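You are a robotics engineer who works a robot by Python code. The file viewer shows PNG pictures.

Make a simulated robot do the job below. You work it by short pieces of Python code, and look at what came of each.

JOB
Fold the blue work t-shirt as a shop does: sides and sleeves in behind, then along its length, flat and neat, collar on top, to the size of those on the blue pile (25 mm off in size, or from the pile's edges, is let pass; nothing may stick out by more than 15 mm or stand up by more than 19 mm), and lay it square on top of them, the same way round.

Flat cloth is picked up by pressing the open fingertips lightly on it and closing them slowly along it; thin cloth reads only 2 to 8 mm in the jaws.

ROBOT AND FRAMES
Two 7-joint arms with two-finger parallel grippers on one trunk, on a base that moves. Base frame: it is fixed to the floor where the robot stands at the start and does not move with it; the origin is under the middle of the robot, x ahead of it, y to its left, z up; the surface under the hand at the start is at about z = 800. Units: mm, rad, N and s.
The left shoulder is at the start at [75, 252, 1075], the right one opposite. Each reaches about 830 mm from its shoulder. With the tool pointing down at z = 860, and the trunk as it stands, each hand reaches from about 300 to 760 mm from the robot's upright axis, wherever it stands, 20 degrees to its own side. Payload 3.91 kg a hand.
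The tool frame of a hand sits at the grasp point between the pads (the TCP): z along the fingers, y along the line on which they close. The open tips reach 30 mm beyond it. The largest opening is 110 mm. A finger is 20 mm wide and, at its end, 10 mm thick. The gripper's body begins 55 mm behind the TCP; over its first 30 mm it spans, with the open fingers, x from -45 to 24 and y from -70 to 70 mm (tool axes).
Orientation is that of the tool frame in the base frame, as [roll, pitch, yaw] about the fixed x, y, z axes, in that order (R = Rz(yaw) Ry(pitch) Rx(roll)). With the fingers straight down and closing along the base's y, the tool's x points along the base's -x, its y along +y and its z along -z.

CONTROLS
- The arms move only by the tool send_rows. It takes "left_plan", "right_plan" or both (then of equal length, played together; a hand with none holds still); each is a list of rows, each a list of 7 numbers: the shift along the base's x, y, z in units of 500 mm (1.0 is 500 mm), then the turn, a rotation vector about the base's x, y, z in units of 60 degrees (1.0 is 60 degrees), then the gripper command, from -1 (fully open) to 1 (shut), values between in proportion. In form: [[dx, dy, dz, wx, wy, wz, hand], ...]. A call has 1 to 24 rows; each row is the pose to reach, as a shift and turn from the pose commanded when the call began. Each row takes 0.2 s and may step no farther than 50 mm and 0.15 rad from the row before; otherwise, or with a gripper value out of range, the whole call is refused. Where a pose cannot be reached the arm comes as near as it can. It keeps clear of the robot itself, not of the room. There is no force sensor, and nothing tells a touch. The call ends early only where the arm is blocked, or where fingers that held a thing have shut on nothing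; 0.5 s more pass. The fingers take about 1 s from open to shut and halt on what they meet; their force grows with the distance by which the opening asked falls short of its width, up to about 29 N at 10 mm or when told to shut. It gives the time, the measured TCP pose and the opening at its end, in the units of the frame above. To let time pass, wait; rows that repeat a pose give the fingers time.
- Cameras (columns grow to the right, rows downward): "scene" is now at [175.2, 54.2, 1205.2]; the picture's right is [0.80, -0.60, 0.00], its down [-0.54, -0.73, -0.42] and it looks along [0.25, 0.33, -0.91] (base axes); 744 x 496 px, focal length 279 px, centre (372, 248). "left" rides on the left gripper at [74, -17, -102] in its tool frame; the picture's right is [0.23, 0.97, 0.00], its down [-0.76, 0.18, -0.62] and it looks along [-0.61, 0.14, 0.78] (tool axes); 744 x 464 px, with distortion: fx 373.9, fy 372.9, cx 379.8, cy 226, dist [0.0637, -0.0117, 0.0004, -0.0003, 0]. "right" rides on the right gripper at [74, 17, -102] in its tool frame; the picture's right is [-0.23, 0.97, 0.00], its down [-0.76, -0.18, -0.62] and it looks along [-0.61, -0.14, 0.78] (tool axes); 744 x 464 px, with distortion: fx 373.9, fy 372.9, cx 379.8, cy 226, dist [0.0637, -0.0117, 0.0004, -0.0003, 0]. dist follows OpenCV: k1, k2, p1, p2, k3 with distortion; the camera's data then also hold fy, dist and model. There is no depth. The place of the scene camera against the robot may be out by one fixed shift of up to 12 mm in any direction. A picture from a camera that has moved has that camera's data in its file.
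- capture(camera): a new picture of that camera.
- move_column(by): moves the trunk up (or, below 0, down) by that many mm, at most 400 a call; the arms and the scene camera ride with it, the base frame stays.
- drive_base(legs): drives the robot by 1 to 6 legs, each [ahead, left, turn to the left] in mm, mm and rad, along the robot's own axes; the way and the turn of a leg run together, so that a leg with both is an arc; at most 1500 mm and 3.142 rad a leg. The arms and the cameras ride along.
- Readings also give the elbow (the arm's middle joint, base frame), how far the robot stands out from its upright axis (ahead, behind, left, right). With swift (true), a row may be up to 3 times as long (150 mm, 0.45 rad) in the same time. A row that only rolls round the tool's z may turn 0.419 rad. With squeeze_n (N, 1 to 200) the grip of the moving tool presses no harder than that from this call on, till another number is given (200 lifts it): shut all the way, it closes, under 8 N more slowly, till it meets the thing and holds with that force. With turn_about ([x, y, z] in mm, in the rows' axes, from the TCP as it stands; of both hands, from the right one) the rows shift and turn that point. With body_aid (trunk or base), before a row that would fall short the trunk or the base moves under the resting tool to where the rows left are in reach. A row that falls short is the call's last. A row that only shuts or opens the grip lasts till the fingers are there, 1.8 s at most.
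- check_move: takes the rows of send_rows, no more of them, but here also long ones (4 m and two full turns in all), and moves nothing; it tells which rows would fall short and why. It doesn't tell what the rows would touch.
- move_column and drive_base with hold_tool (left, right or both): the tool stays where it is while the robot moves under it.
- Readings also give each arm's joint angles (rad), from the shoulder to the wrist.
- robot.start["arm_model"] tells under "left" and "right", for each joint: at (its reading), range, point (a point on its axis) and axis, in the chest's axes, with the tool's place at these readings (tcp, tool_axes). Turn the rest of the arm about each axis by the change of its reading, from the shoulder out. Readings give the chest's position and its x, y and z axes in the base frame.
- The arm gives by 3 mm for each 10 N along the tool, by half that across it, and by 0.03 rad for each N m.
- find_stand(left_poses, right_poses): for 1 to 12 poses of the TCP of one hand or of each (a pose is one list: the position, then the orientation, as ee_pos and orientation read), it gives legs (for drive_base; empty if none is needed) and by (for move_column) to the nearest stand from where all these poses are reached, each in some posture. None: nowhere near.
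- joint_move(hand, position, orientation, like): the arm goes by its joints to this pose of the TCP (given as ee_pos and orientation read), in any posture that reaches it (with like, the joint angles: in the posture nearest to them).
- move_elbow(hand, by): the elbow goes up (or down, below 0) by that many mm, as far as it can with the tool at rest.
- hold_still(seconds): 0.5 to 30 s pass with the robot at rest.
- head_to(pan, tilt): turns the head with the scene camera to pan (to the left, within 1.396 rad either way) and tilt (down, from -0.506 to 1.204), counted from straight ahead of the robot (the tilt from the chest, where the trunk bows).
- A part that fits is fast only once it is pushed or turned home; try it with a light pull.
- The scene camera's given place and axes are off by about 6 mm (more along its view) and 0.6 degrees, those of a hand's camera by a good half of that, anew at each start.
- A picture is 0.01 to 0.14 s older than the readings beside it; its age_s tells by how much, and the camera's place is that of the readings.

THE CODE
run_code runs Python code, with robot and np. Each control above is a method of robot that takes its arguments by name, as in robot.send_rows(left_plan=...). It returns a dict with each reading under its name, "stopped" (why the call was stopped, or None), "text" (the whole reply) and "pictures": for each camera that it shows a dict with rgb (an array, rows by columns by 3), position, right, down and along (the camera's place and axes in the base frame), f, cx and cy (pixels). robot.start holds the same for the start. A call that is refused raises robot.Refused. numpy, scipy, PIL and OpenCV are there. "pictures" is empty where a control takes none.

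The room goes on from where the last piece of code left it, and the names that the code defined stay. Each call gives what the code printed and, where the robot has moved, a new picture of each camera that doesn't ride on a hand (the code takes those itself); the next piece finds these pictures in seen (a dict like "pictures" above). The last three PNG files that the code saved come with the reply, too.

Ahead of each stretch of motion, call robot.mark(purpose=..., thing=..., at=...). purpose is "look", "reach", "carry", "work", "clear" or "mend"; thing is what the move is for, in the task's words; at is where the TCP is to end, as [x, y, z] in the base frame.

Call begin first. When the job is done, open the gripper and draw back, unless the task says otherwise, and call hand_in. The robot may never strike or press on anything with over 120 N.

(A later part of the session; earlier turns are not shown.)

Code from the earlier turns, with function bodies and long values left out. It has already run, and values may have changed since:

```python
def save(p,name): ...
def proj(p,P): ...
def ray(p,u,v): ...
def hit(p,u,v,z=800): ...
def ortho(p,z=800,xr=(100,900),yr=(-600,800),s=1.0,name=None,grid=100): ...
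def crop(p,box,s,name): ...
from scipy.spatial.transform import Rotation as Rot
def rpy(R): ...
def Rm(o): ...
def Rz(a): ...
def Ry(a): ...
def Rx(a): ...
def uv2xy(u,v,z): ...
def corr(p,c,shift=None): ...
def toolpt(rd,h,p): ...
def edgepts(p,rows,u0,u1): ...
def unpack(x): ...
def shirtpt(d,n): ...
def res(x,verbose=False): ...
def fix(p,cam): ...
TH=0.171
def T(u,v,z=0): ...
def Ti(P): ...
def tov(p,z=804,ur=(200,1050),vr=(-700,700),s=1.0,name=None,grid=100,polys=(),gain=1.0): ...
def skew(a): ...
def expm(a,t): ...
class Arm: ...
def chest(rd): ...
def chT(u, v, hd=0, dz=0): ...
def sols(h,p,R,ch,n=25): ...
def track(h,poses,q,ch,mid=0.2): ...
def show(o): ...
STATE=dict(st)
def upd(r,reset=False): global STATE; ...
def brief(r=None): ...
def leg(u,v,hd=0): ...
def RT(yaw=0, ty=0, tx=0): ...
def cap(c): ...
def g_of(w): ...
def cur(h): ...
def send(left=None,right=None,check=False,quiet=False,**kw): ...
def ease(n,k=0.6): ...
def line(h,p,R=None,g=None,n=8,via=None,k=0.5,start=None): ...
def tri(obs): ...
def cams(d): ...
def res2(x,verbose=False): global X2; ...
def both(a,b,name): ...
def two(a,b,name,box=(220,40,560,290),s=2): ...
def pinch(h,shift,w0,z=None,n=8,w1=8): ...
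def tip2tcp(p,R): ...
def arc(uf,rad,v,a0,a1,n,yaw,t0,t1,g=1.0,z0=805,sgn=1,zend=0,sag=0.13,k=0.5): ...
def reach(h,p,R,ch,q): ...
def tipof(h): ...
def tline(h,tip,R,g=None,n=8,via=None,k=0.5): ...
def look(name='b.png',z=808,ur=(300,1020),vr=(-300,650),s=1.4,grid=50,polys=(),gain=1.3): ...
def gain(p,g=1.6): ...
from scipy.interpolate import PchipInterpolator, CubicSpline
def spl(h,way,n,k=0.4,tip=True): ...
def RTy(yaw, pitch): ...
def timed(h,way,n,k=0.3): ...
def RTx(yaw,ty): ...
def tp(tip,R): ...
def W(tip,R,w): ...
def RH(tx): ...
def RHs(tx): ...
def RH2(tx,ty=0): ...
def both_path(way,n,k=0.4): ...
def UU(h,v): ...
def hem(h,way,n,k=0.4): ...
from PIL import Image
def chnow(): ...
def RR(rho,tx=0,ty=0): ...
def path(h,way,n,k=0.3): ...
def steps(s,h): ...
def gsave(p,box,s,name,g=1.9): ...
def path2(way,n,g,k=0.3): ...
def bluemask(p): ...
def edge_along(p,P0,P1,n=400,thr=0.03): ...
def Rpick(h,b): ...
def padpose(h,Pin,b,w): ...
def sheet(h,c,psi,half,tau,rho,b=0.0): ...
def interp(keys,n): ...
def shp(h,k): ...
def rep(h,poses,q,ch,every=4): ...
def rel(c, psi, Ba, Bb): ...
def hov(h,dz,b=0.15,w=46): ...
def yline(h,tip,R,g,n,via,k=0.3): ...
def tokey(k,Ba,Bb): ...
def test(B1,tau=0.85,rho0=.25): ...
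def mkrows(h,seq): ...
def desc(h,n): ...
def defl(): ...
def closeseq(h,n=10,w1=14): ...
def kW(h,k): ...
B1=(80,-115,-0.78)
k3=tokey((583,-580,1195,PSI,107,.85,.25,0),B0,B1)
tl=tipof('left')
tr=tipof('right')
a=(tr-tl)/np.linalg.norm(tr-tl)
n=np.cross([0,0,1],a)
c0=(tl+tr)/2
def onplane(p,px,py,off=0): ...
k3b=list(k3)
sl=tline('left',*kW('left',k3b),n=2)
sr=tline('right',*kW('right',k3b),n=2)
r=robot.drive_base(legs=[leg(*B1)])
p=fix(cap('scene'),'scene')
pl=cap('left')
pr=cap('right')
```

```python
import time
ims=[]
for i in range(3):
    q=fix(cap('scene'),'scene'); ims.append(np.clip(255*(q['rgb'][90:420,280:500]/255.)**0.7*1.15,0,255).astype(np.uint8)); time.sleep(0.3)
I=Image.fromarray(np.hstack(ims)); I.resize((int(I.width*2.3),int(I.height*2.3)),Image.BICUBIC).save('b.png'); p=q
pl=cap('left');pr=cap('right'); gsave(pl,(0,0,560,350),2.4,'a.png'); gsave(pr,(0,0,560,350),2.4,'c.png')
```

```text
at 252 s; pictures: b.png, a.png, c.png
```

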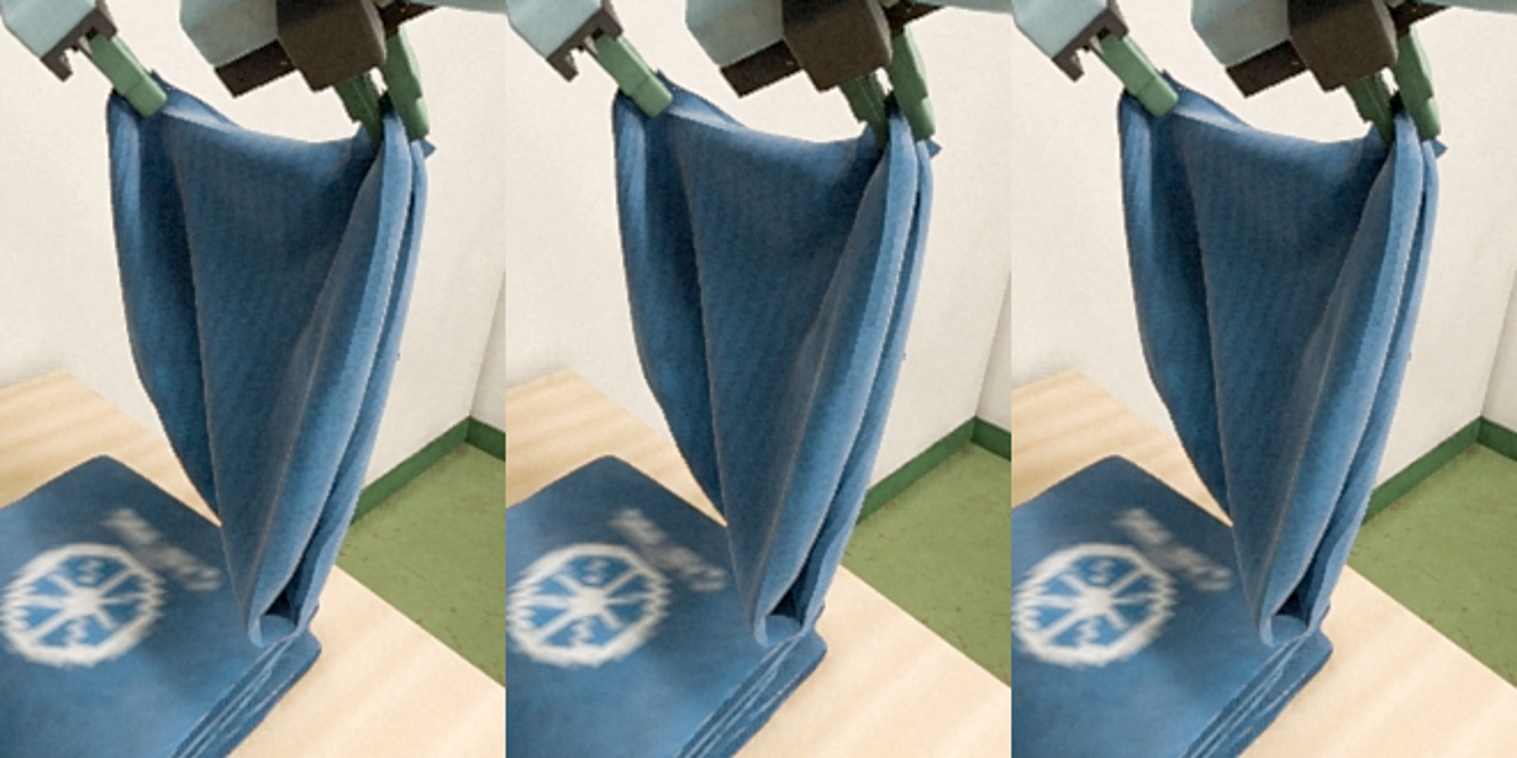

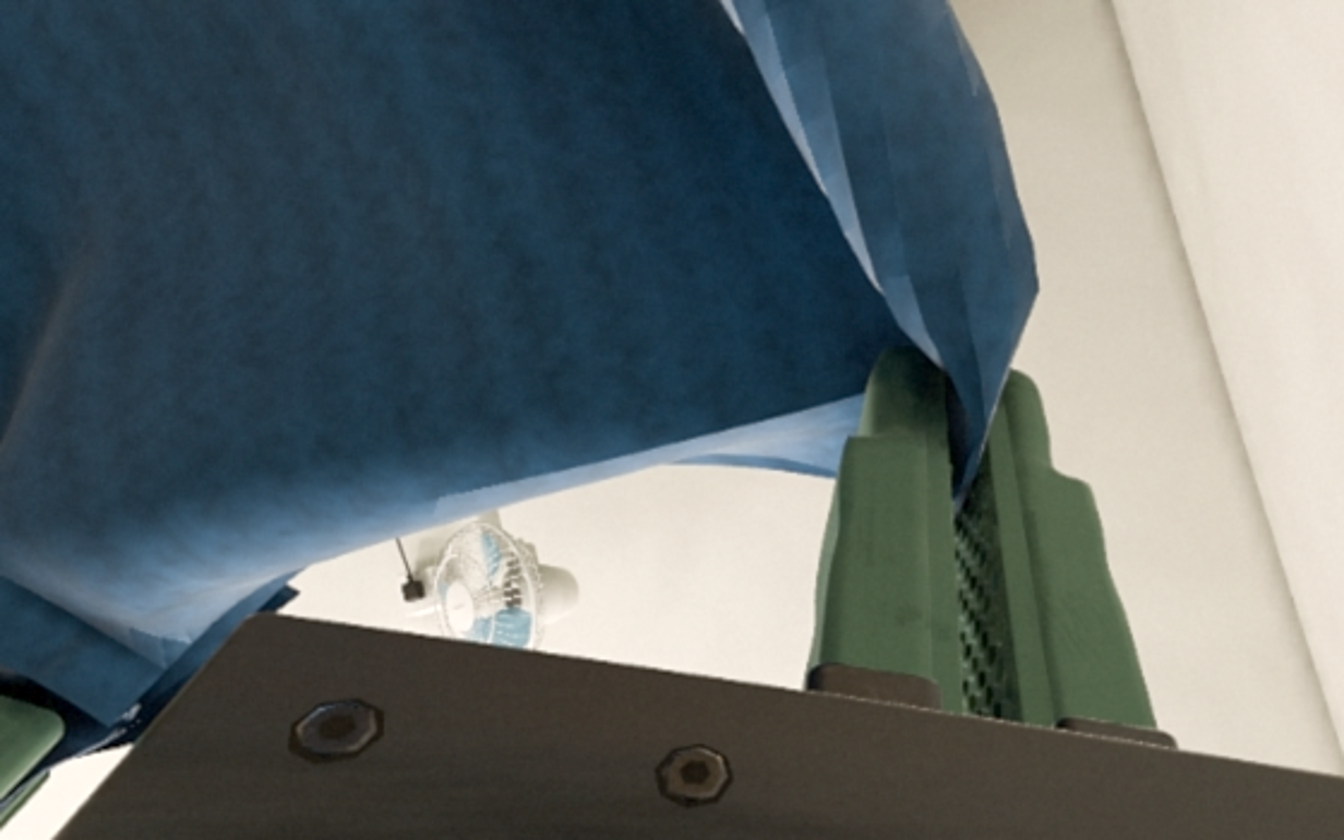

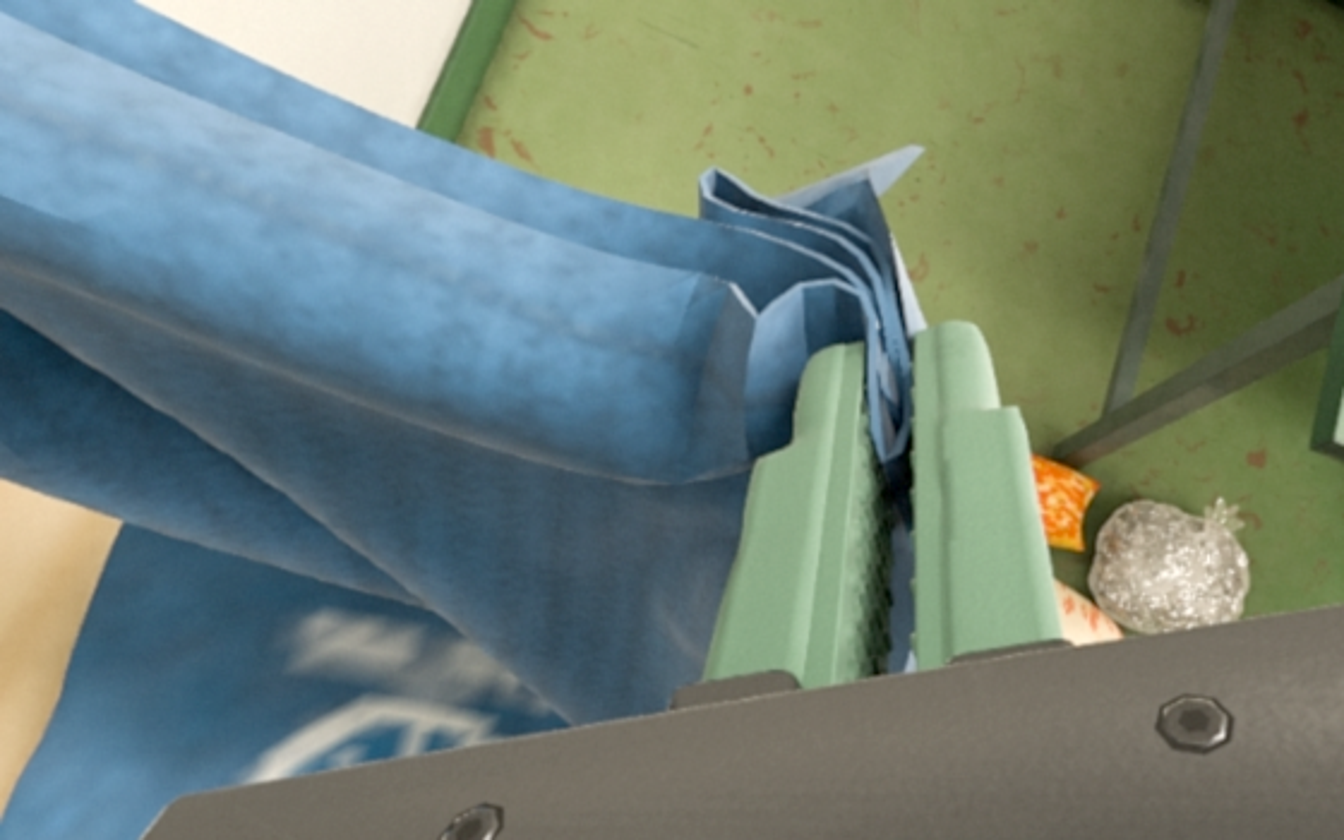

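```python
o=Ti(p['position']); print(o); tr=tipof('right'); tl=tipof('left')
for px in[(396,371),(412,365),(455,244)]:
    for z in((850,870,890,910,930) if px[1]>300 else (1000,1040,1080)):
        P=Ti(hit(p,*px,z)); print(px,z,P.round(0),round(np.linalg.norm(P-tr)),round(np.linalg.norm(P-tl)))
PR=fix(pr,'right'); print(Ti(PR['position']))
gsave(p,(350,300,450,400),9,'b.png')
```

```text
[ 249.153 -296.411 1248.055]
(396, 371) 850 [ 448. -532.  850.] 354 408
(396, 371) 870 [ 438. -520.  870.] 337 399
(396, 371) 890 [ 428. -508.  890.] 322 392
(396, 371) 910 [ 418. -496.  910.] 309 385
(396, 371) 930 [ 408. -484.  930.] 296 381
(412, 365) 850 [ 439. -561.  850.] 349 410
(412, 365) 870 [ 429. -547.  870.] 332 400
(412, 365) 890 [ 419. -534.  890.] 316 391
(412, 365) 910 [ 410. -521.  910.] 301 385
(412, 365) 930 [ 400. -508.  930.] 288 380
(455, 244) 1000 [ 495. -730. 1000.] 233 284
(455, 244) 1040 [ 456. -660. 1040.] 163 260
(455, 244) 1080 [ 416. -590. 1080.] 121 266
[ 470.33  -556.91  1332.748]
at 252 s; pictures: b.png
```

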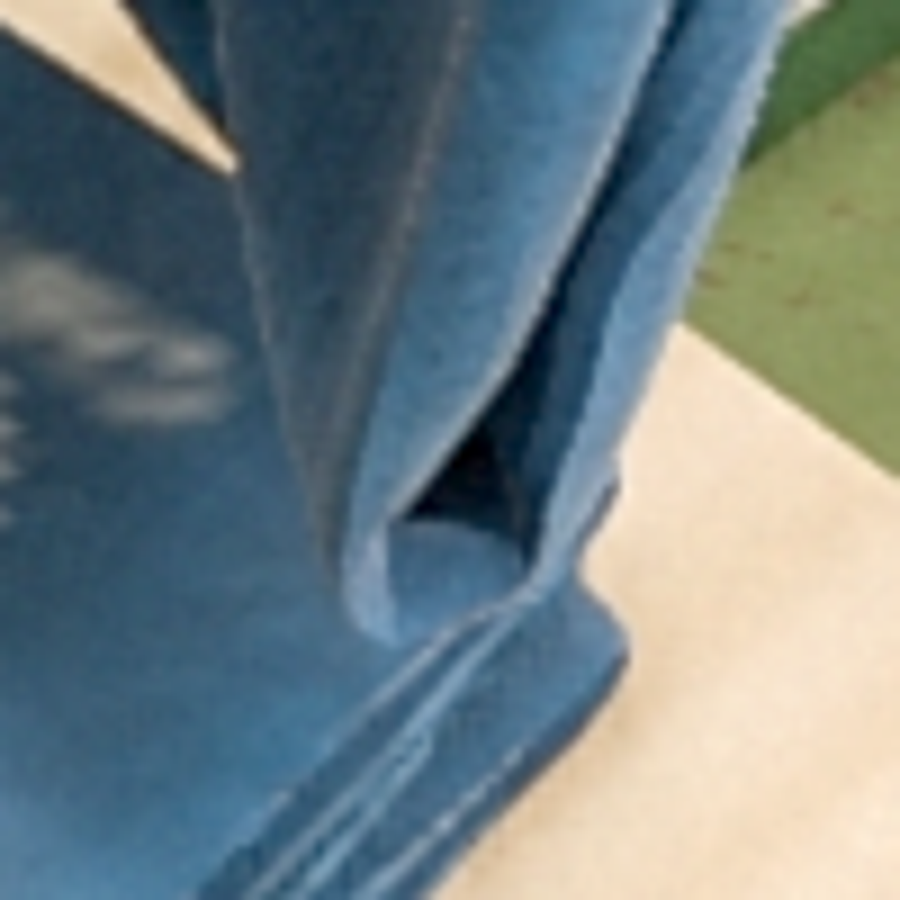

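```python
def base():
    x,y,a=STATE['robot x, y, heading']; q=Ti([x,y,0]); return (q[0],q[1],a-TH)
Bn=base(); print(Bn)
def curkey(tau,rho):
    tl=tipof('left');tr=tipof('right'); c=(tl+tr)/2; d=tr-tl; ps=np.arctan2(d[1],d[0])
    if ps>0.5: ps-=2*np.pi
    return (*c,ps,np.linalg.norm(d)/2,tau,rho,0)
kn=curkey(.85,.25); print(np.round(kn,2))
for hd2 in(-0.45,-0.38):
    B2=(55,140,hd2); k0=tokey(kn,B2,Bn); print(np.round(k0,2))
    keys=[k0,(645,-25,1160,-2.66,105,.78,.35,0),(592,85,1050,-2.76,106,.5,.9,0),(558,175,955,-2.86,107,.1,1.7,0),(540,235,890,-2.95,108,-.35,2.2,0)]
    ks=[tokey(k,Bn,B2) for k in interp(keys,20)]
    send(left=[(*shp('left',k),1.0) for k in ks],right=[(*shp('right',k),1.0) for k in ks],check=True)
```

```text
(np.float64(72.47158379547203), np.float64(-117.44526189751495), -0.8200000000000001)
[ 552.11 -605.91 1194.74   -3.09  104.1     0.85    0.25    0.  ]
[ 678.81 -141.97 1194.74   -2.72  104.1     0.85    0.25    0.  ]
right hand would fall short: row 7, 8, 9, 10, 11, 12, 13, 14, 15, 16, 17, 18, 19, 20 (row 7: the arm would meet the robot's body; short by 4.0 mm and 0.017 rad; the last pose is in reach with the trunk moved by 50.0 mm; with body_aid the robot looks for a place from which the rows are in reach)
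[ 697.01  -97.65 1194.74   -2.65  104.1     0.85    0.25    0.  ]
right hand would fall short: row 10, 11, 12, 13, 14, 15, 16, 17, 18, 19, 20 (row 10: the arm would meet the robot's body; short by 14.0 mm and 0.052 rad; another posture of the arm reaches the last pose; with body_aid the robot looks for a place from which the rows are in reach)
at 252 s; pictures: scene
```

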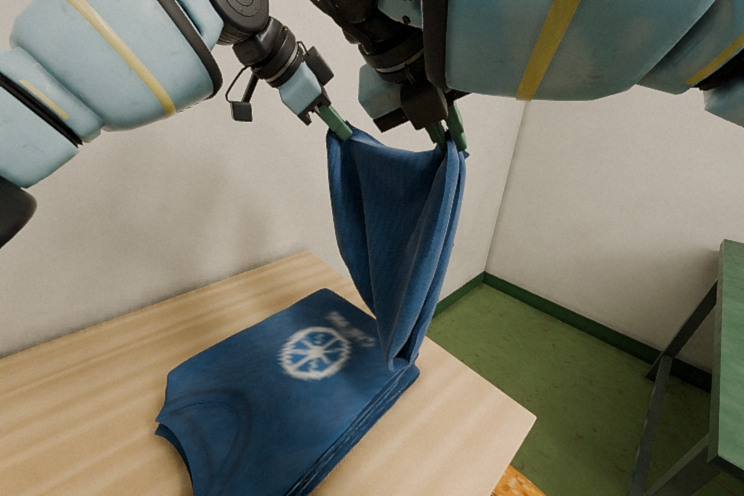

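```python
for hd2,keys in[(-0.3,[(680,10,1140,-2.58,105,.72,.4,0),(630,110,1030,-2.66,106,.4,1.0,0),(585,190,945,-2.78,107,0,1.7,0),(555,245,890,-2.9,108,-.4,2.15,0)]),
                (-0.25,[(685,30,1135,-2.55,105,.72,.4,0),(635,125,1025,-2.64,106,.35,1.0,0),(585,205,945,-2.78,107,-0.05,1.7,0),(552,260,890,-2.92,108,-.45,2.15,0)])]:
    B2=(55,140,hd2); k0=tokey(kn,B2,Bn); print(np.round(k0,2))
    ks=[tokey(k,Bn,B2) for k in interp([k0]+keys,20)]
    send(left=[(*shp('left',k),1.0) for k in ks],right=[(*shp('right',k),1.0) for k in ks],check=True)
    for h in('left','right'):
        q=rep(h,[shp(h,k) for k in interp([k0]+keys,20)],np.array(STATE[h+'_joint angles']),chT(*B2),10)
        kk=[keys[-1],(540,370,875,-3.05,108,-.55,2.1,0),(535,475,830,-3.08,108,-.6,2.0,0)]
        q=rep(h,[shp(h,k) for k in [keys[-1]]*3+list(interp(kk,9))],q,chT(55,145,0.22),3)
```

```text
[ 713.95  -45.58 1194.74   -2.57  104.1     0.85    0.25    0.  ]
every row is in reach
left bad []
    [ 2.23  0.7  -1.25  1.41  1.62 -1.57 -1.38] 0 elb [ 514.  463. 1114.] wr [ 684.  235. 1233.]
    [ 2.32  0.65 -1.83  1.49  1.65 -1.84 -2.71] 0 elb [ 517.  447. 1125.] wr [ 681.  188. 1093.]
left bad [0, 1, 2, 3, 4, 5, 6, 7, 8, 9, 10, 11]
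    [ 2.14 -0.16 -1.53  0.85  1.32 -1.89 -2.97] 29 elb [ 404.  398. 1084.] wr [ 642.  201. 1097.]
    [ 2.18  0.03 -1.65  1.08  1.32 -1.89 -2.97] 29 elb [ 400.  459. 1092.] wr [ 630.  253. 1081.]
    [ 2.31  0.16 -1.96  1.15  1.46 -1.74 -2.97] 45 elb [ 386.  504. 1127.] wr [ 635.  333. 1064.]
    [ 2.3   0.24 -2.06  1.19  1.41 -1.63 -2.97] 37 elb [ 377.  531. 1121.] wr [ 631.  382. 1028.]
right bad []
    [ 2.63 -0.15 -1.67  1.34 -1.36  1.77  0.88] 0 elb [ 345. -132. 1230.] wr [ 496.  137. 1233.]
    [ 2.13 -0.1  -1.53  1.58 -1.39  1.25  0.2 ] 0 elb [ 381. -159. 1080.] wr [ 471.  136. 1093.]
right bad []
    [ 2.09  0.57 -1.48  2.12 -1.54  1.25  0.62] 0 elb [ 504. -170. 1068.] wr [ 471.  136. 1093.]
    [ 2.03  0.33 -1.48  1.99 -1.73  1.16  0.89] 0 elb [ 513.  -91. 1047.] wr [ 449.  210. 1074.]
    [ 1.99  0.12 -1.52  1.79 -1.84  1.08  1.01] 0 elb [ 506.  -21. 1033.] wr [ 439.  280. 1049.]
    [ 1.94 -0.08 -1.57  1.53 -1.89  0.99  1.05] 0 elb [ 484.   40. 1015.] wr [ 435.  344. 1012.]
[ 722.4   -12.42 1194.74   -2.52  104.1     0.85    0.25    0.  ]
every row is in reach
left bad []
    [ 2.25  0.62 -1.29  1.32  1.62 -1.59 -1.43] 0 elb [ 505.  461. 1120.] wr [ 692.  242. 1232.]
    [ 2.33  0.57 -1.87  1.43  1.65 -1.85 -2.76] 0 elb [ 508.  444. 1129.] wr [ 679.  190. 1088.]
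left bad [0, 1, 2, 3, 4, 5, 6, 7, 8, 9, 10, 11]
    [ 2.2  -0.13 -1.68  0.83  1.44 -1.87 -2.97] 35 elb [ 404.  406. 1098.] wr [ 652.  222. 1093.]
    [ 2.23  0.04 -1.74  1.03  1.4  -1.86 -2.97] 41 elb [ 398.  463. 1106.] wr [ 642.  275. 1085.]
    [ 2.24  0.17 -1.83  1.19  1.35 -1.8  -2.97] 30 elb [ 388.  505. 1107.] wr [ 627.  315. 1060.]
    [ 2.25  0.24 -1.98  1.23  1.34 -1.66 -2.97] 21 elb [ 379.  531. 1105.] wr [ 623.  363. 1017.]
right bad []
    [ 2.61 -0.1  -1.67  1.35 -1.34  1.76  0.88] 0 elb [ 361. -132. 1226.] wr [ 506.  140. 1232.]
    [ 2.1  -0.06 -1.52  1.62 -1.42  1.2   0.27] 0 elb [ 395. -157. 1072.] wr [ 468.  143. 1088.]
right bad []
    [ 2.06  0.54 -1.47  2.12 -1.58  1.21  0.66] 0 elb [ 505. -162. 1061.] wr [ 468.  143. 1088.]
    [ 2.02  0.32 -1.48  1.99 -1.74  1.15  0.9 ] 0 elb [ 513.  -89. 1046.] wr [ 449.  212. 1073.]
    [ 1.99  0.12 -1.52  1.79 -1.83  1.08  1.01] 0 elb [ 506.  -22. 1033.] wr [ 439.  279. 1050.]
    [ 1.94 -0.08 -1.57  1.53 -1.89  0.99  1.05] 0 elb [ 484.   40. 1015.] wr [ 435.  344. 1012.]
at 252 s; pictures: scene
```

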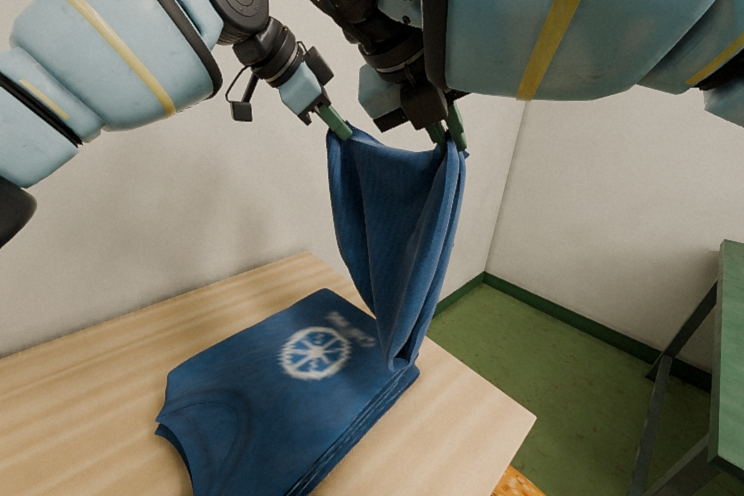

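```python
robot.mark(purpose='mend',thing='blue t-shirt whose shoulder slipped: back onto the table',at=list(T(650,280,915)))
B2=(58,138,-0.29)
r=robot.drive_base(legs=[leg(*B2)]); upd(r,True); brief(); print(r['stopped'])
p=fix(cap('scene'),'scene'); gsave(p,(200,60,744,496),2.4,'b.png')
pl=cap('left');pr=cap('right'); both(gain(pl,1.3),gain(pr,1.3),'a.png')
```

```text
t 255.1 stopped None base [ 51.3 133.9] -0.292 chest [89.5, 134.6, 1080.1]
  left [ 792.2   35.1 1214.6] rot [-0.191 -0.919 -1.468] w 4.2 q [2.473, 0.284, -1.269, 0.78, 1.663, -1.246, -0.735] elb [ 510.  330. 1189.]
  right [ 618.5  -79.4 1214.9] rot [-0.822  0.817  2.518] w 6.6 q [2.693, -0.024, -1.553, 1.079, -1.946, 1.967, 0.991] elb [ 335. -172. 1248.]
None
at 257 s; pictures: scene, b.png, a.png
```

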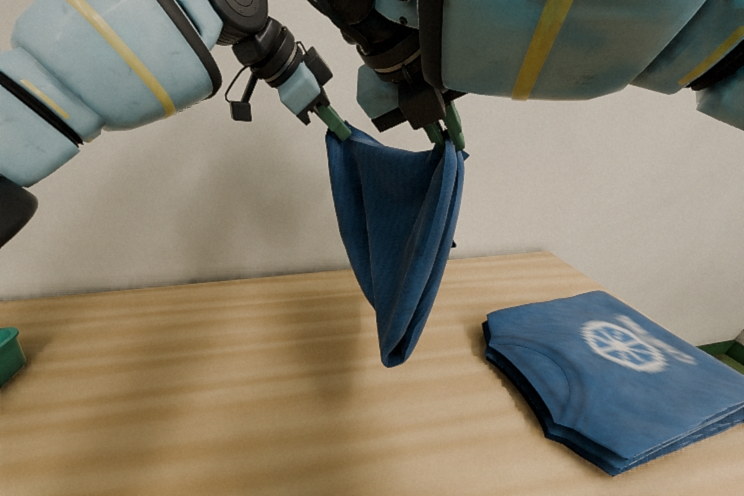

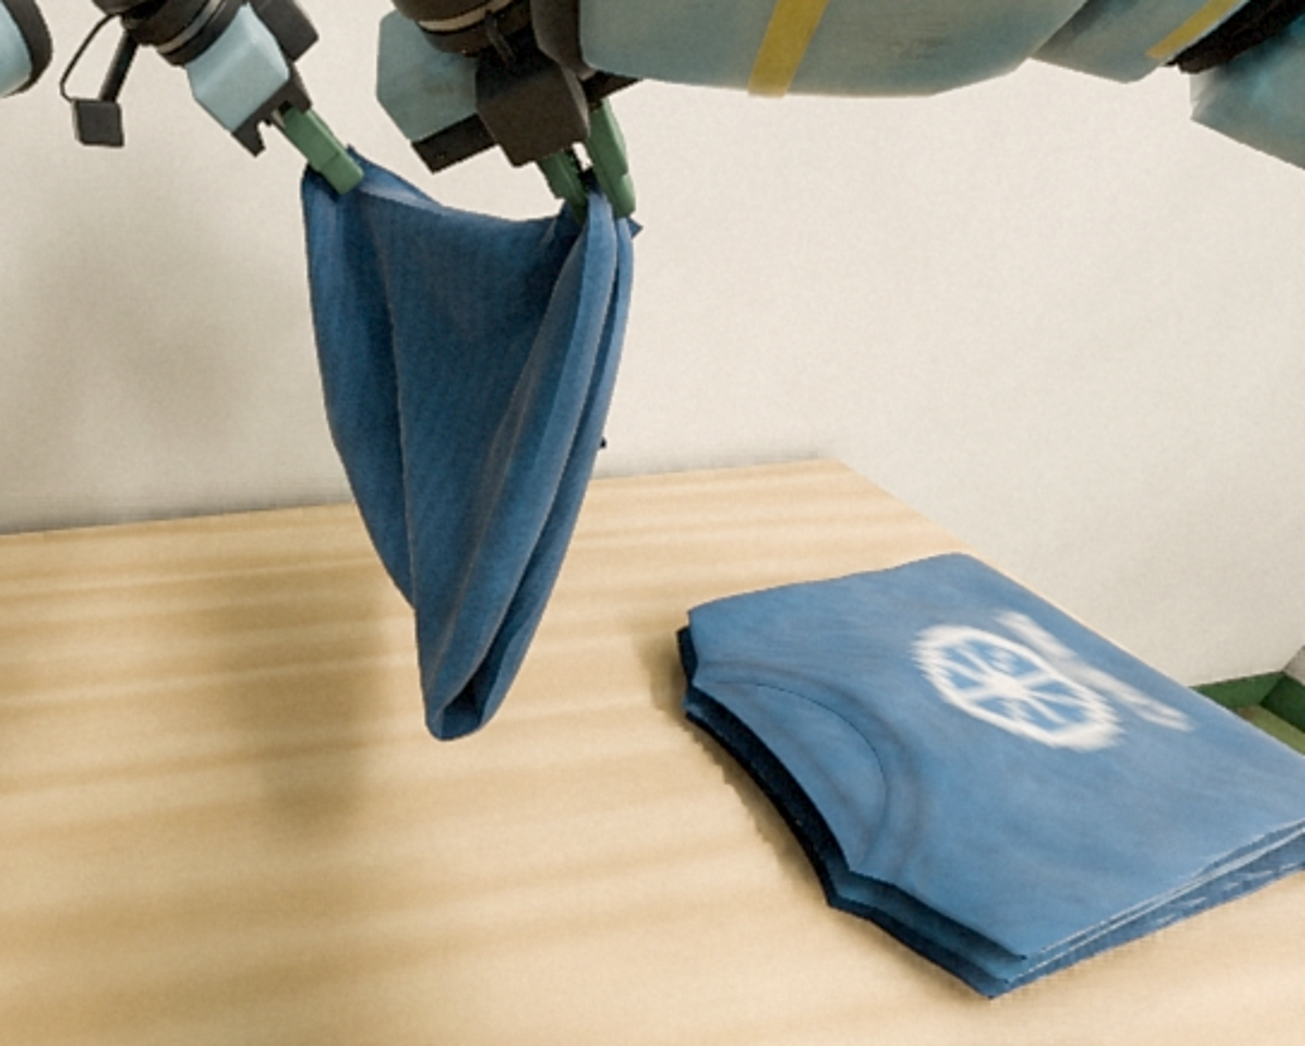

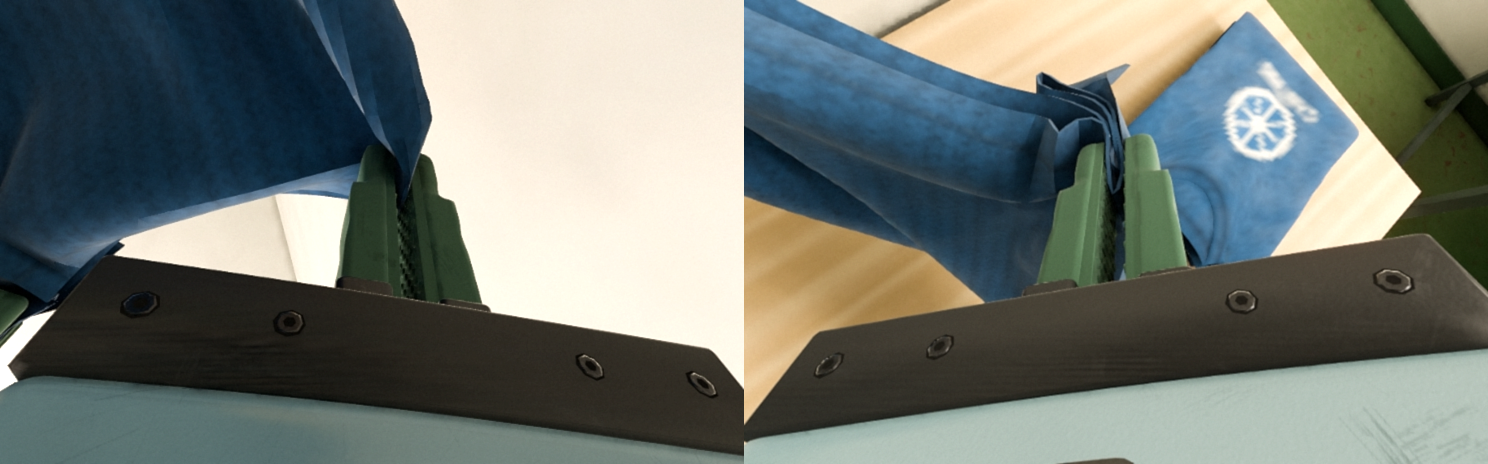

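```python
kn=curkey(.85,.25); print(np.round(kn,2))
keys=[kn,(680,10,1140,-2.58,105,.72,.4,0),(630,110,1030,-2.66,106,.4,1.0,0),(585,190,945,-2.78,107,0,1.7,0),(555,242,890,-2.9,108,-.4,2.1,0)]
f=PchipInterpolator([0,.17,.45,.73,1],np.array(keys,float)); ks=f(ease(24,0.35))
sl=[(*shp('left',k),1.0) for k in ks]; sr=[(*shp('right',k),1.0) for k in ks]
print(steps(sl,'left'),steps(sr,'right'))
t=send(left=sl,right=sr,check=True)
if 'every' in t:
    send(left=sl,right=sr)
    r=robot.head_to(pan=0.2,tilt=1.05); upd(r)
    pl=cap('left');pr=cap('right'); both(gain(pl,1.4),gain(pr,1.4),'a.png')
    p=look('b.png',z=815,ur=(350,900),vr=(-250,400),s=1.8)
```

```text
[ 717.76  -40.95 1194.92   -2.56  103.97    0.85    0.25    0.  ]
[25.113  0.172] [27.254  0.134]
every row is in reach
Traceback (most recent call last):
  File "code114", line 8, in <module>
    send(left=sl,right=sr)
    ~~~~^^^^^^^^^^^^^^^^^^
  File "code16", line 16, in send
    r=robot.send_rows(**pl,**kw); upd(r)
Refused: row 12 steps farther than a row can; nothing moved
at 258 s; pictures: scene
```

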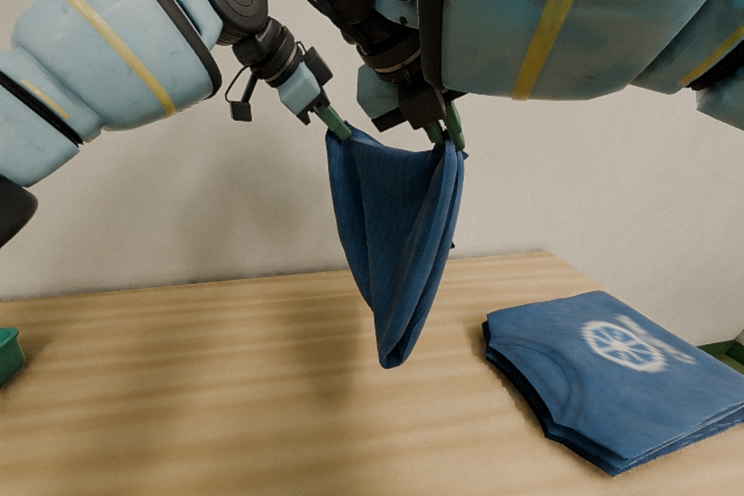

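```python
def even(keys,n,k=0.15,wr=160):
    """rows along the keys at an even pace of turn and way"""
    f=PchipInterpolator(np.linspace(0,1,len(keys)),np.array(keys,float)); s=np.linspace(0,1,201); K=f(s); d=np.zeros(200)
    for h in('left','right'):
        P=[shp(h,x) for x in K]
        d=np.maximum(d,[max(np.linalg.norm(P[i+1][0]-P[i][0]),wr*np.linalg.norm(Rot.from_matrix(P[i+1][1]@P[i][1].T).as_rotvec())) for i in range(200)])
    c=np.r_[0,np.cumsum(d)]; return f(np.interp(ease(n,k),c/c[-1],s))
ks=even(keys,24,0.15,220)
sl=[(*shp('left',k),1.0) for k in ks]; sr=[(*shp('right',k),1.0) for k in ks]
print(steps(sl,'left'),steps(sr,'right'))
t=send(left=sl,right=sr,check=True)
if 'every' in t:
    send(left=sl,right=sr)
    r=robot.head_to(pan=0.2,tilt=1.05); upd(r)
    pl=cap('left');pr=cap('right'); both(gain(pl,1.4),gain(pr,1.4),'a.png')
    p=look('b.png',z=815,ur=(350,900),vr=(-250,400),s=1.8)
```

```text
[23.128  0.122] [24.817  0.099]
every row is in reach
t 263.1 stopped None base [ 51.3 134. ] -0.292 chest [89.6, 134.3, 1079.7]
  left [661.8 256.2 918. ] rot [ 0.287 -0.447  2.488] w 4.2 q [2.339, 0.644, -1.827, 1.489, 1.669, -1.854, -2.658] elb [ 516.  444. 1121.]
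  right [453.7 205.  917.3] rot [ 0.153  0.454 -2.01 ] w 6.6 q [2.094, -0.098, -1.471, 1.59, -1.442, 1.307, 0.283] elb [ 388. -163. 1061.]
at 266 s; pictures: scene, a.png, b.png
```

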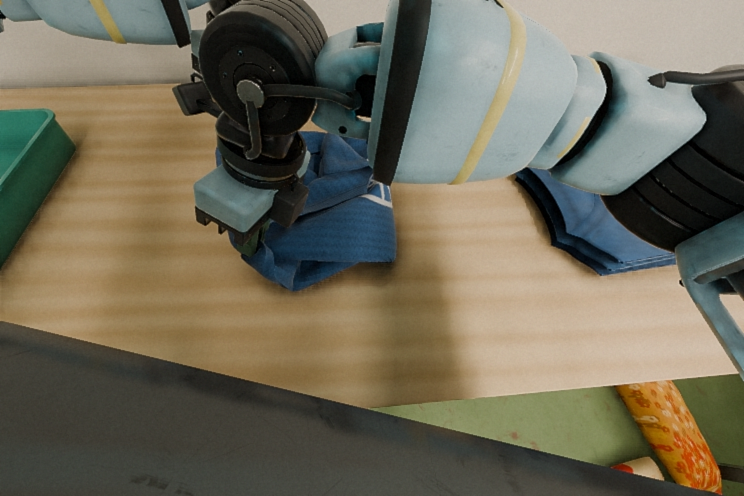

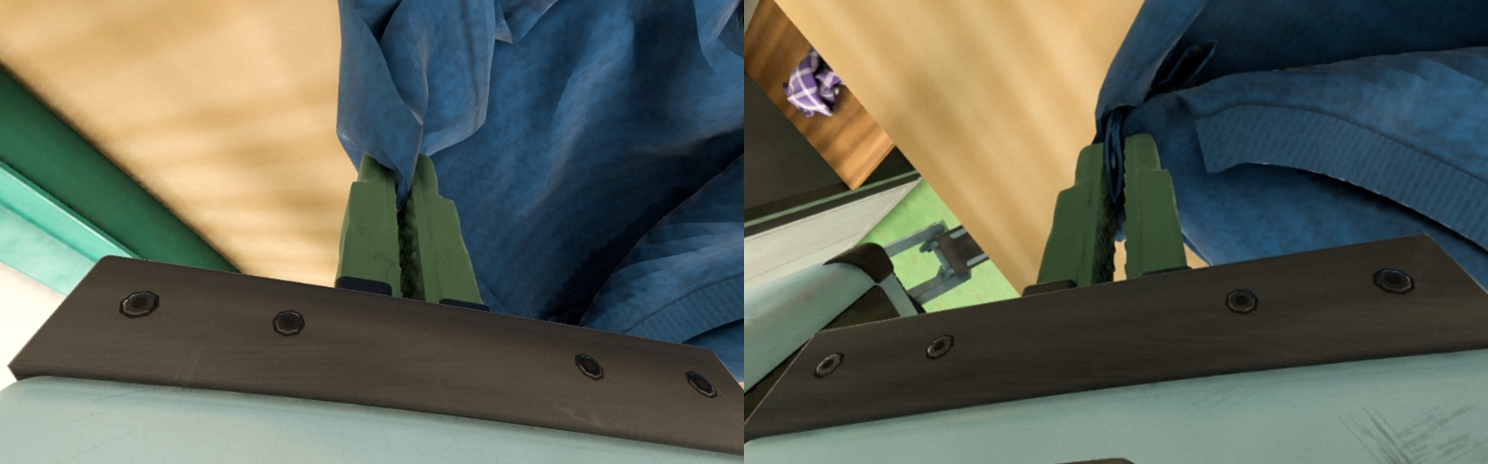

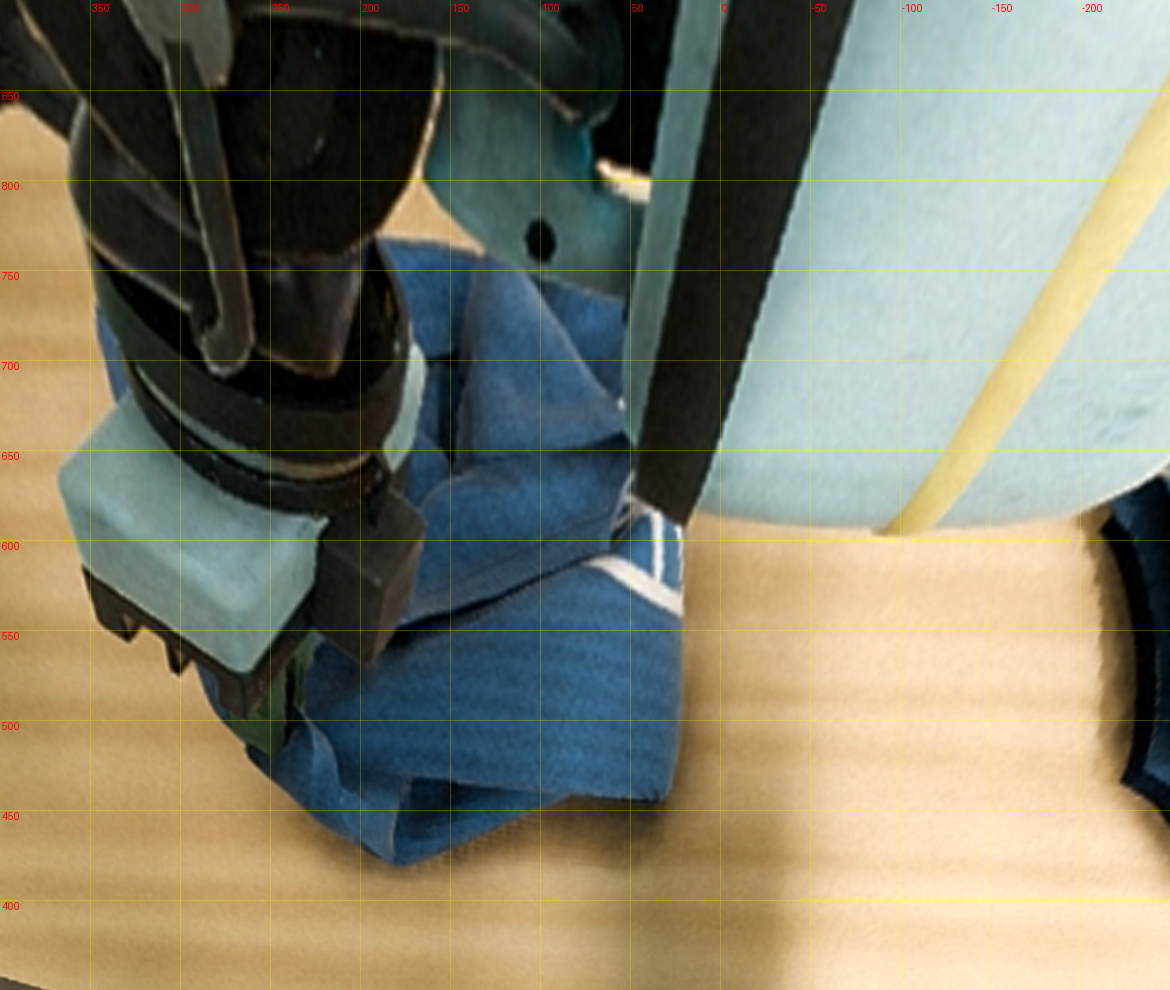

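```python
def sk(h,c,ps,half,tau,rho): return (*c,ps,half,tau,rho,0)
kl=sk('left',(552,256,888),-2.92,108,-.3,1.55); kr=sk('right',(552,256,888),-2.92,108,-.48,2.1)
sl=tline('left',*kW('left',kl),n=5,k=0.3); sr=tline('right',*kW('right',kr),n=5,k=0.3)
print(steps(sl,'left'))
for hd in(0.15,0.22):
  for h,k,ke in(('left',kl,(535,480,832,-3.05,108,-.45,1.6,0)),('right',kr,(535,480,832,-3.05,108,-.62,2.3,0))):
    q=rep(h,[shp(h,x) for x in [k]*3+list(interp([k,ke],6))],np.array(STATE[h+'_joint angles']),chT(55,145,hd),3)
t=send(left=sl,right=sr,check=True)
```

```text
[3.499 0.126]
left bad []
    [ 2.22 -0.08 -1.72  0.8   1.57 -1.77 -2.52] 0 elb [ 421.  397. 1105.] wr [ 672.  216. 1098.]
    [ 2.22  0.17 -1.8   1.06  1.52 -1.72 -2.61] 0 elb [ 413.  483. 1101.] wr [ 663.  305. 1065.]
    [ 2.19  0.38 -1.86  1.18  1.4  -1.66 -2.76] 0 elb [ 390.  548. 1091.] wr [ 651.  395. 1030.]
right bad []
    [ 2.03  0.48 -1.45  2.07 -1.57  1.2   0.64] 0 elb [ 487. -173. 1051.] wr [ 469.  133. 1083.]
    [ 1.97  0.16 -1.51  1.82 -1.74  1.1   0.69] 0 elb [ 494.  -68. 1029.] wr [ 455.  238. 1048.]
    [ 1.93 -0.16 -1.57  1.45 -1.83  0.96  0.62] 0 elb [ 466.   35. 1014.] wr [ 439.  343. 1011.]
left bad []
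    [ 2.19 -0.25 -1.67  0.57  1.5  -1.78 -2.65] 0 elb [ 401.  365. 1095.] wr [ 672.  216. 1098.]
    [ 2.19  0.04 -1.77  0.91  1.49 -1.73 -2.69] 0 elb [ 399.  463. 1093.] wr [ 663.  305. 1065.]
    [ 2.18  0.25 -1.85  1.06  1.4  -1.65 -2.82] 0 elb [ 380.  531. 1086.] wr [ 651.  395. 1030.]
right bad []
    [ 2.02  0.57 -1.44  2.13 -1.59  1.2   0.7 ] 0 elb [ 502. -172. 1050.] wr [ 469.  133. 1083.]
    [ 1.96  0.25 -1.5   1.89 -1.77  1.11  0.75] 0 elb [ 510.  -65. 1027.] wr [ 455.  238. 1048.]
    [ 1.93 -0.07 -1.56  1.53 -1.87  0.97  0.7 ] 0 elb [ 485.   38. 1012.] wr [ 439.  343. 1011.]
every row is in reach
at 269 s; pictures: scene
```

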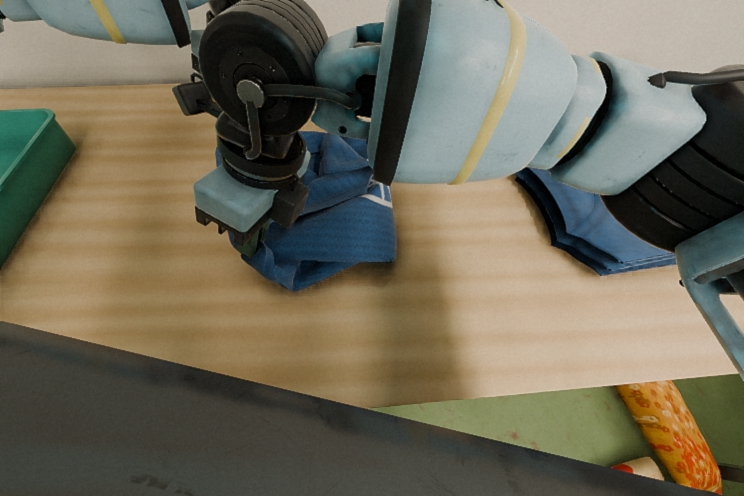

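```python
robot.mark(purpose='mend',thing='blue t-shirt: draw the hem half straight on the table',at=list(T(640,485,860)))
send(left=sl,right=sr,quiet=True)
r=robot.drive_base(legs=[leg(58,145,0.14)],hold_tool='both'); upd(r,True); brief(); print(r['stopped'])
def to(h,k0,ks,n):
    f=PchipInterpolator(np.linspace(0,1,len(ks)+1),np.array([k0]+ks,float)); return [(*shp(h,k),1.0) for k in f(ease(n,0.5))]
sl=to('left',kl,[(540,360,880,-3.02,108,-.36,1.6,0),(533,455,865,-3.07,108,-.42,1.65,0)],14)
sr=to('right',kr,[(540,360,880,-3.02,108,-.55,2.2,0),(533,455,865,-3.07,108,-.6,2.3,0)],14)
t=send(left=sl,right=sr,check=True)
if 'every' in t and not r['stopped']:
    send(left=sl,right=sr)
    pl=cap('left');pr=cap('right'); both(gain(pl,1.4),gain(pr,1.4),'a.png')
    p=look('b.png',z=815,ur=(330,830),vr=(-50,600),s=1.8)
```

```text
t 274.8 stopped None base [ 63.3 145.5] 0.143 chest [91.4, 171.4, 1080.7]
  left [658.5 273.5 916.9] rot [ 0.124 -0.443  3.031] w 4.2 q [2.262, -0.04, -1.754, 0.897, 1.632, -1.765, -2.461] elb [ 431.  411. 1110.]
  right [449.7 220.3 914.1] rot [ 0.186  0.541 -2.016] w 6.6 q [2.058, 0.471, -1.459, 2.093, -1.576, 1.194, 0.684] elb [ 497. -171. 1053.]
None
every row is in reach
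t 278.3 stopped None base [ 63.3 145.5] 0.143 chest [91.5, 171.6, 1079.3]
  left [641.1 451.1 892.3] rot [ 0.144 -0.573  2.75 ] w 4.2 q [2.295, 0.386, -1.868, 1.285, 1.496, -1.695, -2.761] elb [ 397.  549. 1113.]
  right [426.7 430.4 889.9] rot [ 0.34   0.618 -1.943] w 6.6 q [2.012, -0.11, -1.525, 1.587, -1.817, 1.047, 0.74] elb [ 486.   20. 1032.]
at 279 s; pictures: scene, a.png, b.png
```

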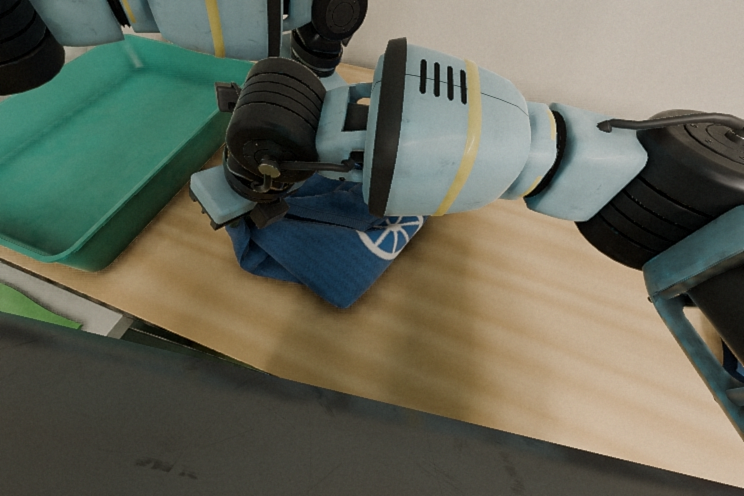

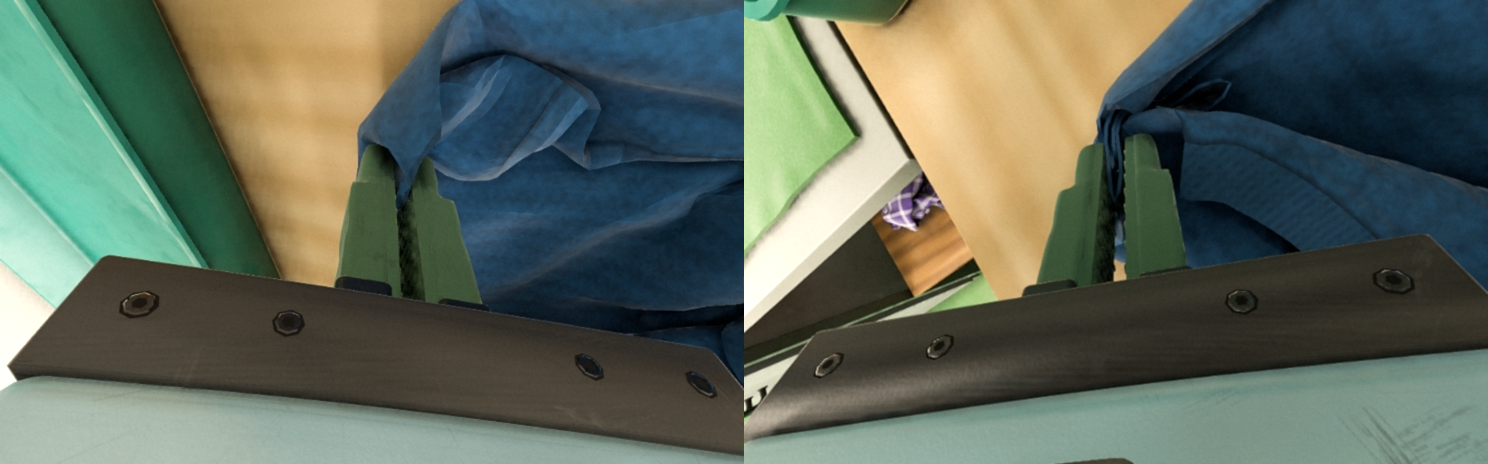

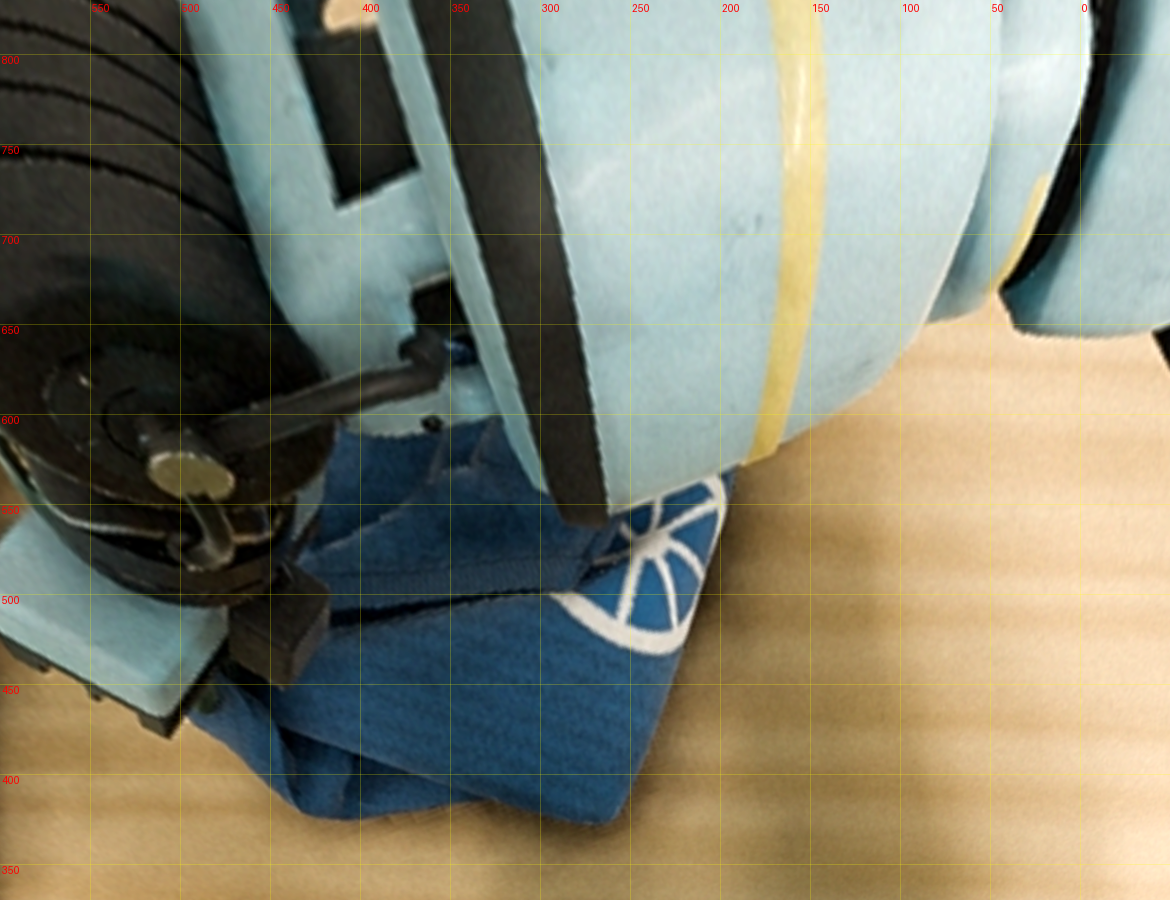

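```python
kl=(533,455,865,-3.07,108,-.42,1.65,0); kr=(533,455,865,-3.07,108,-.6,2.3,0)
kl2=(530,500,828,-3.07,111,-.45,1.7,0); kr2=(530,500,828,-3.07,111,-.65,2.4,0)
sl=to('left',kl,[kl2],6); sr=to('right',kr,[kr2],6)
def rel_rows(s,o,ups=((0,0,20),(6,2,36),(12,8,46),(15,22,46),(15,42,46))):
    a,R,_=s[-1]; return [(a+np.array(o)*d+[0,0,z],R,g_of(w)) for d,z,w in ups]
sl+=rel_rows(sl,(0.7,0.7,0)); sr+=rel_rows(sr,(-0.9,0.3,0))
sl+=line('left',(610,440,1010),RR(-1.0,-0.1,0),g_of(40),n=13,via=(640,500,980),start=sl[-1],k=0.3)
sr+=line('right',(420,60,990),RR(0.6,0.45,0),g_of(40),n=13,via=(410,400,990),start=sr[-1],k=0.3)
print(steps(sl,'left'),steps(sr,'right'))
t=send(left=sl,right=sr,check=True)
if 'every' in t:
    send(left=sl,right=sr)
    pl=cap('left');pr=cap('right'); both(gain(pl,1.4),gain(pr,1.4),'a.png')
    p=look('b.png',z=815,ur=(330,830),vr=(50,600),s=2.2)
```

```text
[20.     0.096] [45.049  0.085]
every row is in reach
t 289.1 stopped None base [ 63.2 145.4] 0.143 chest [91.5, 171.5, 1080.5]
  left [ 609.3  439.6 1010. ] rot [-0.037 -0.126 -2.601] w 39.5 q [2.41, 0.621, -1.634, 1.395, 1.861, -1.658, -1.962] elb [ 349.  614. 1149.]
  right [419.8  59.5 990.5] rot [ 0.412  0.225 -0.979] w 39.5 q [2.152, 0.988, -1.22, 2.456, -1.304, 1.342, -0.494] elb [ 415. -322. 1086.]
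at 289 s; pictures: scene, a.png, b.png
```

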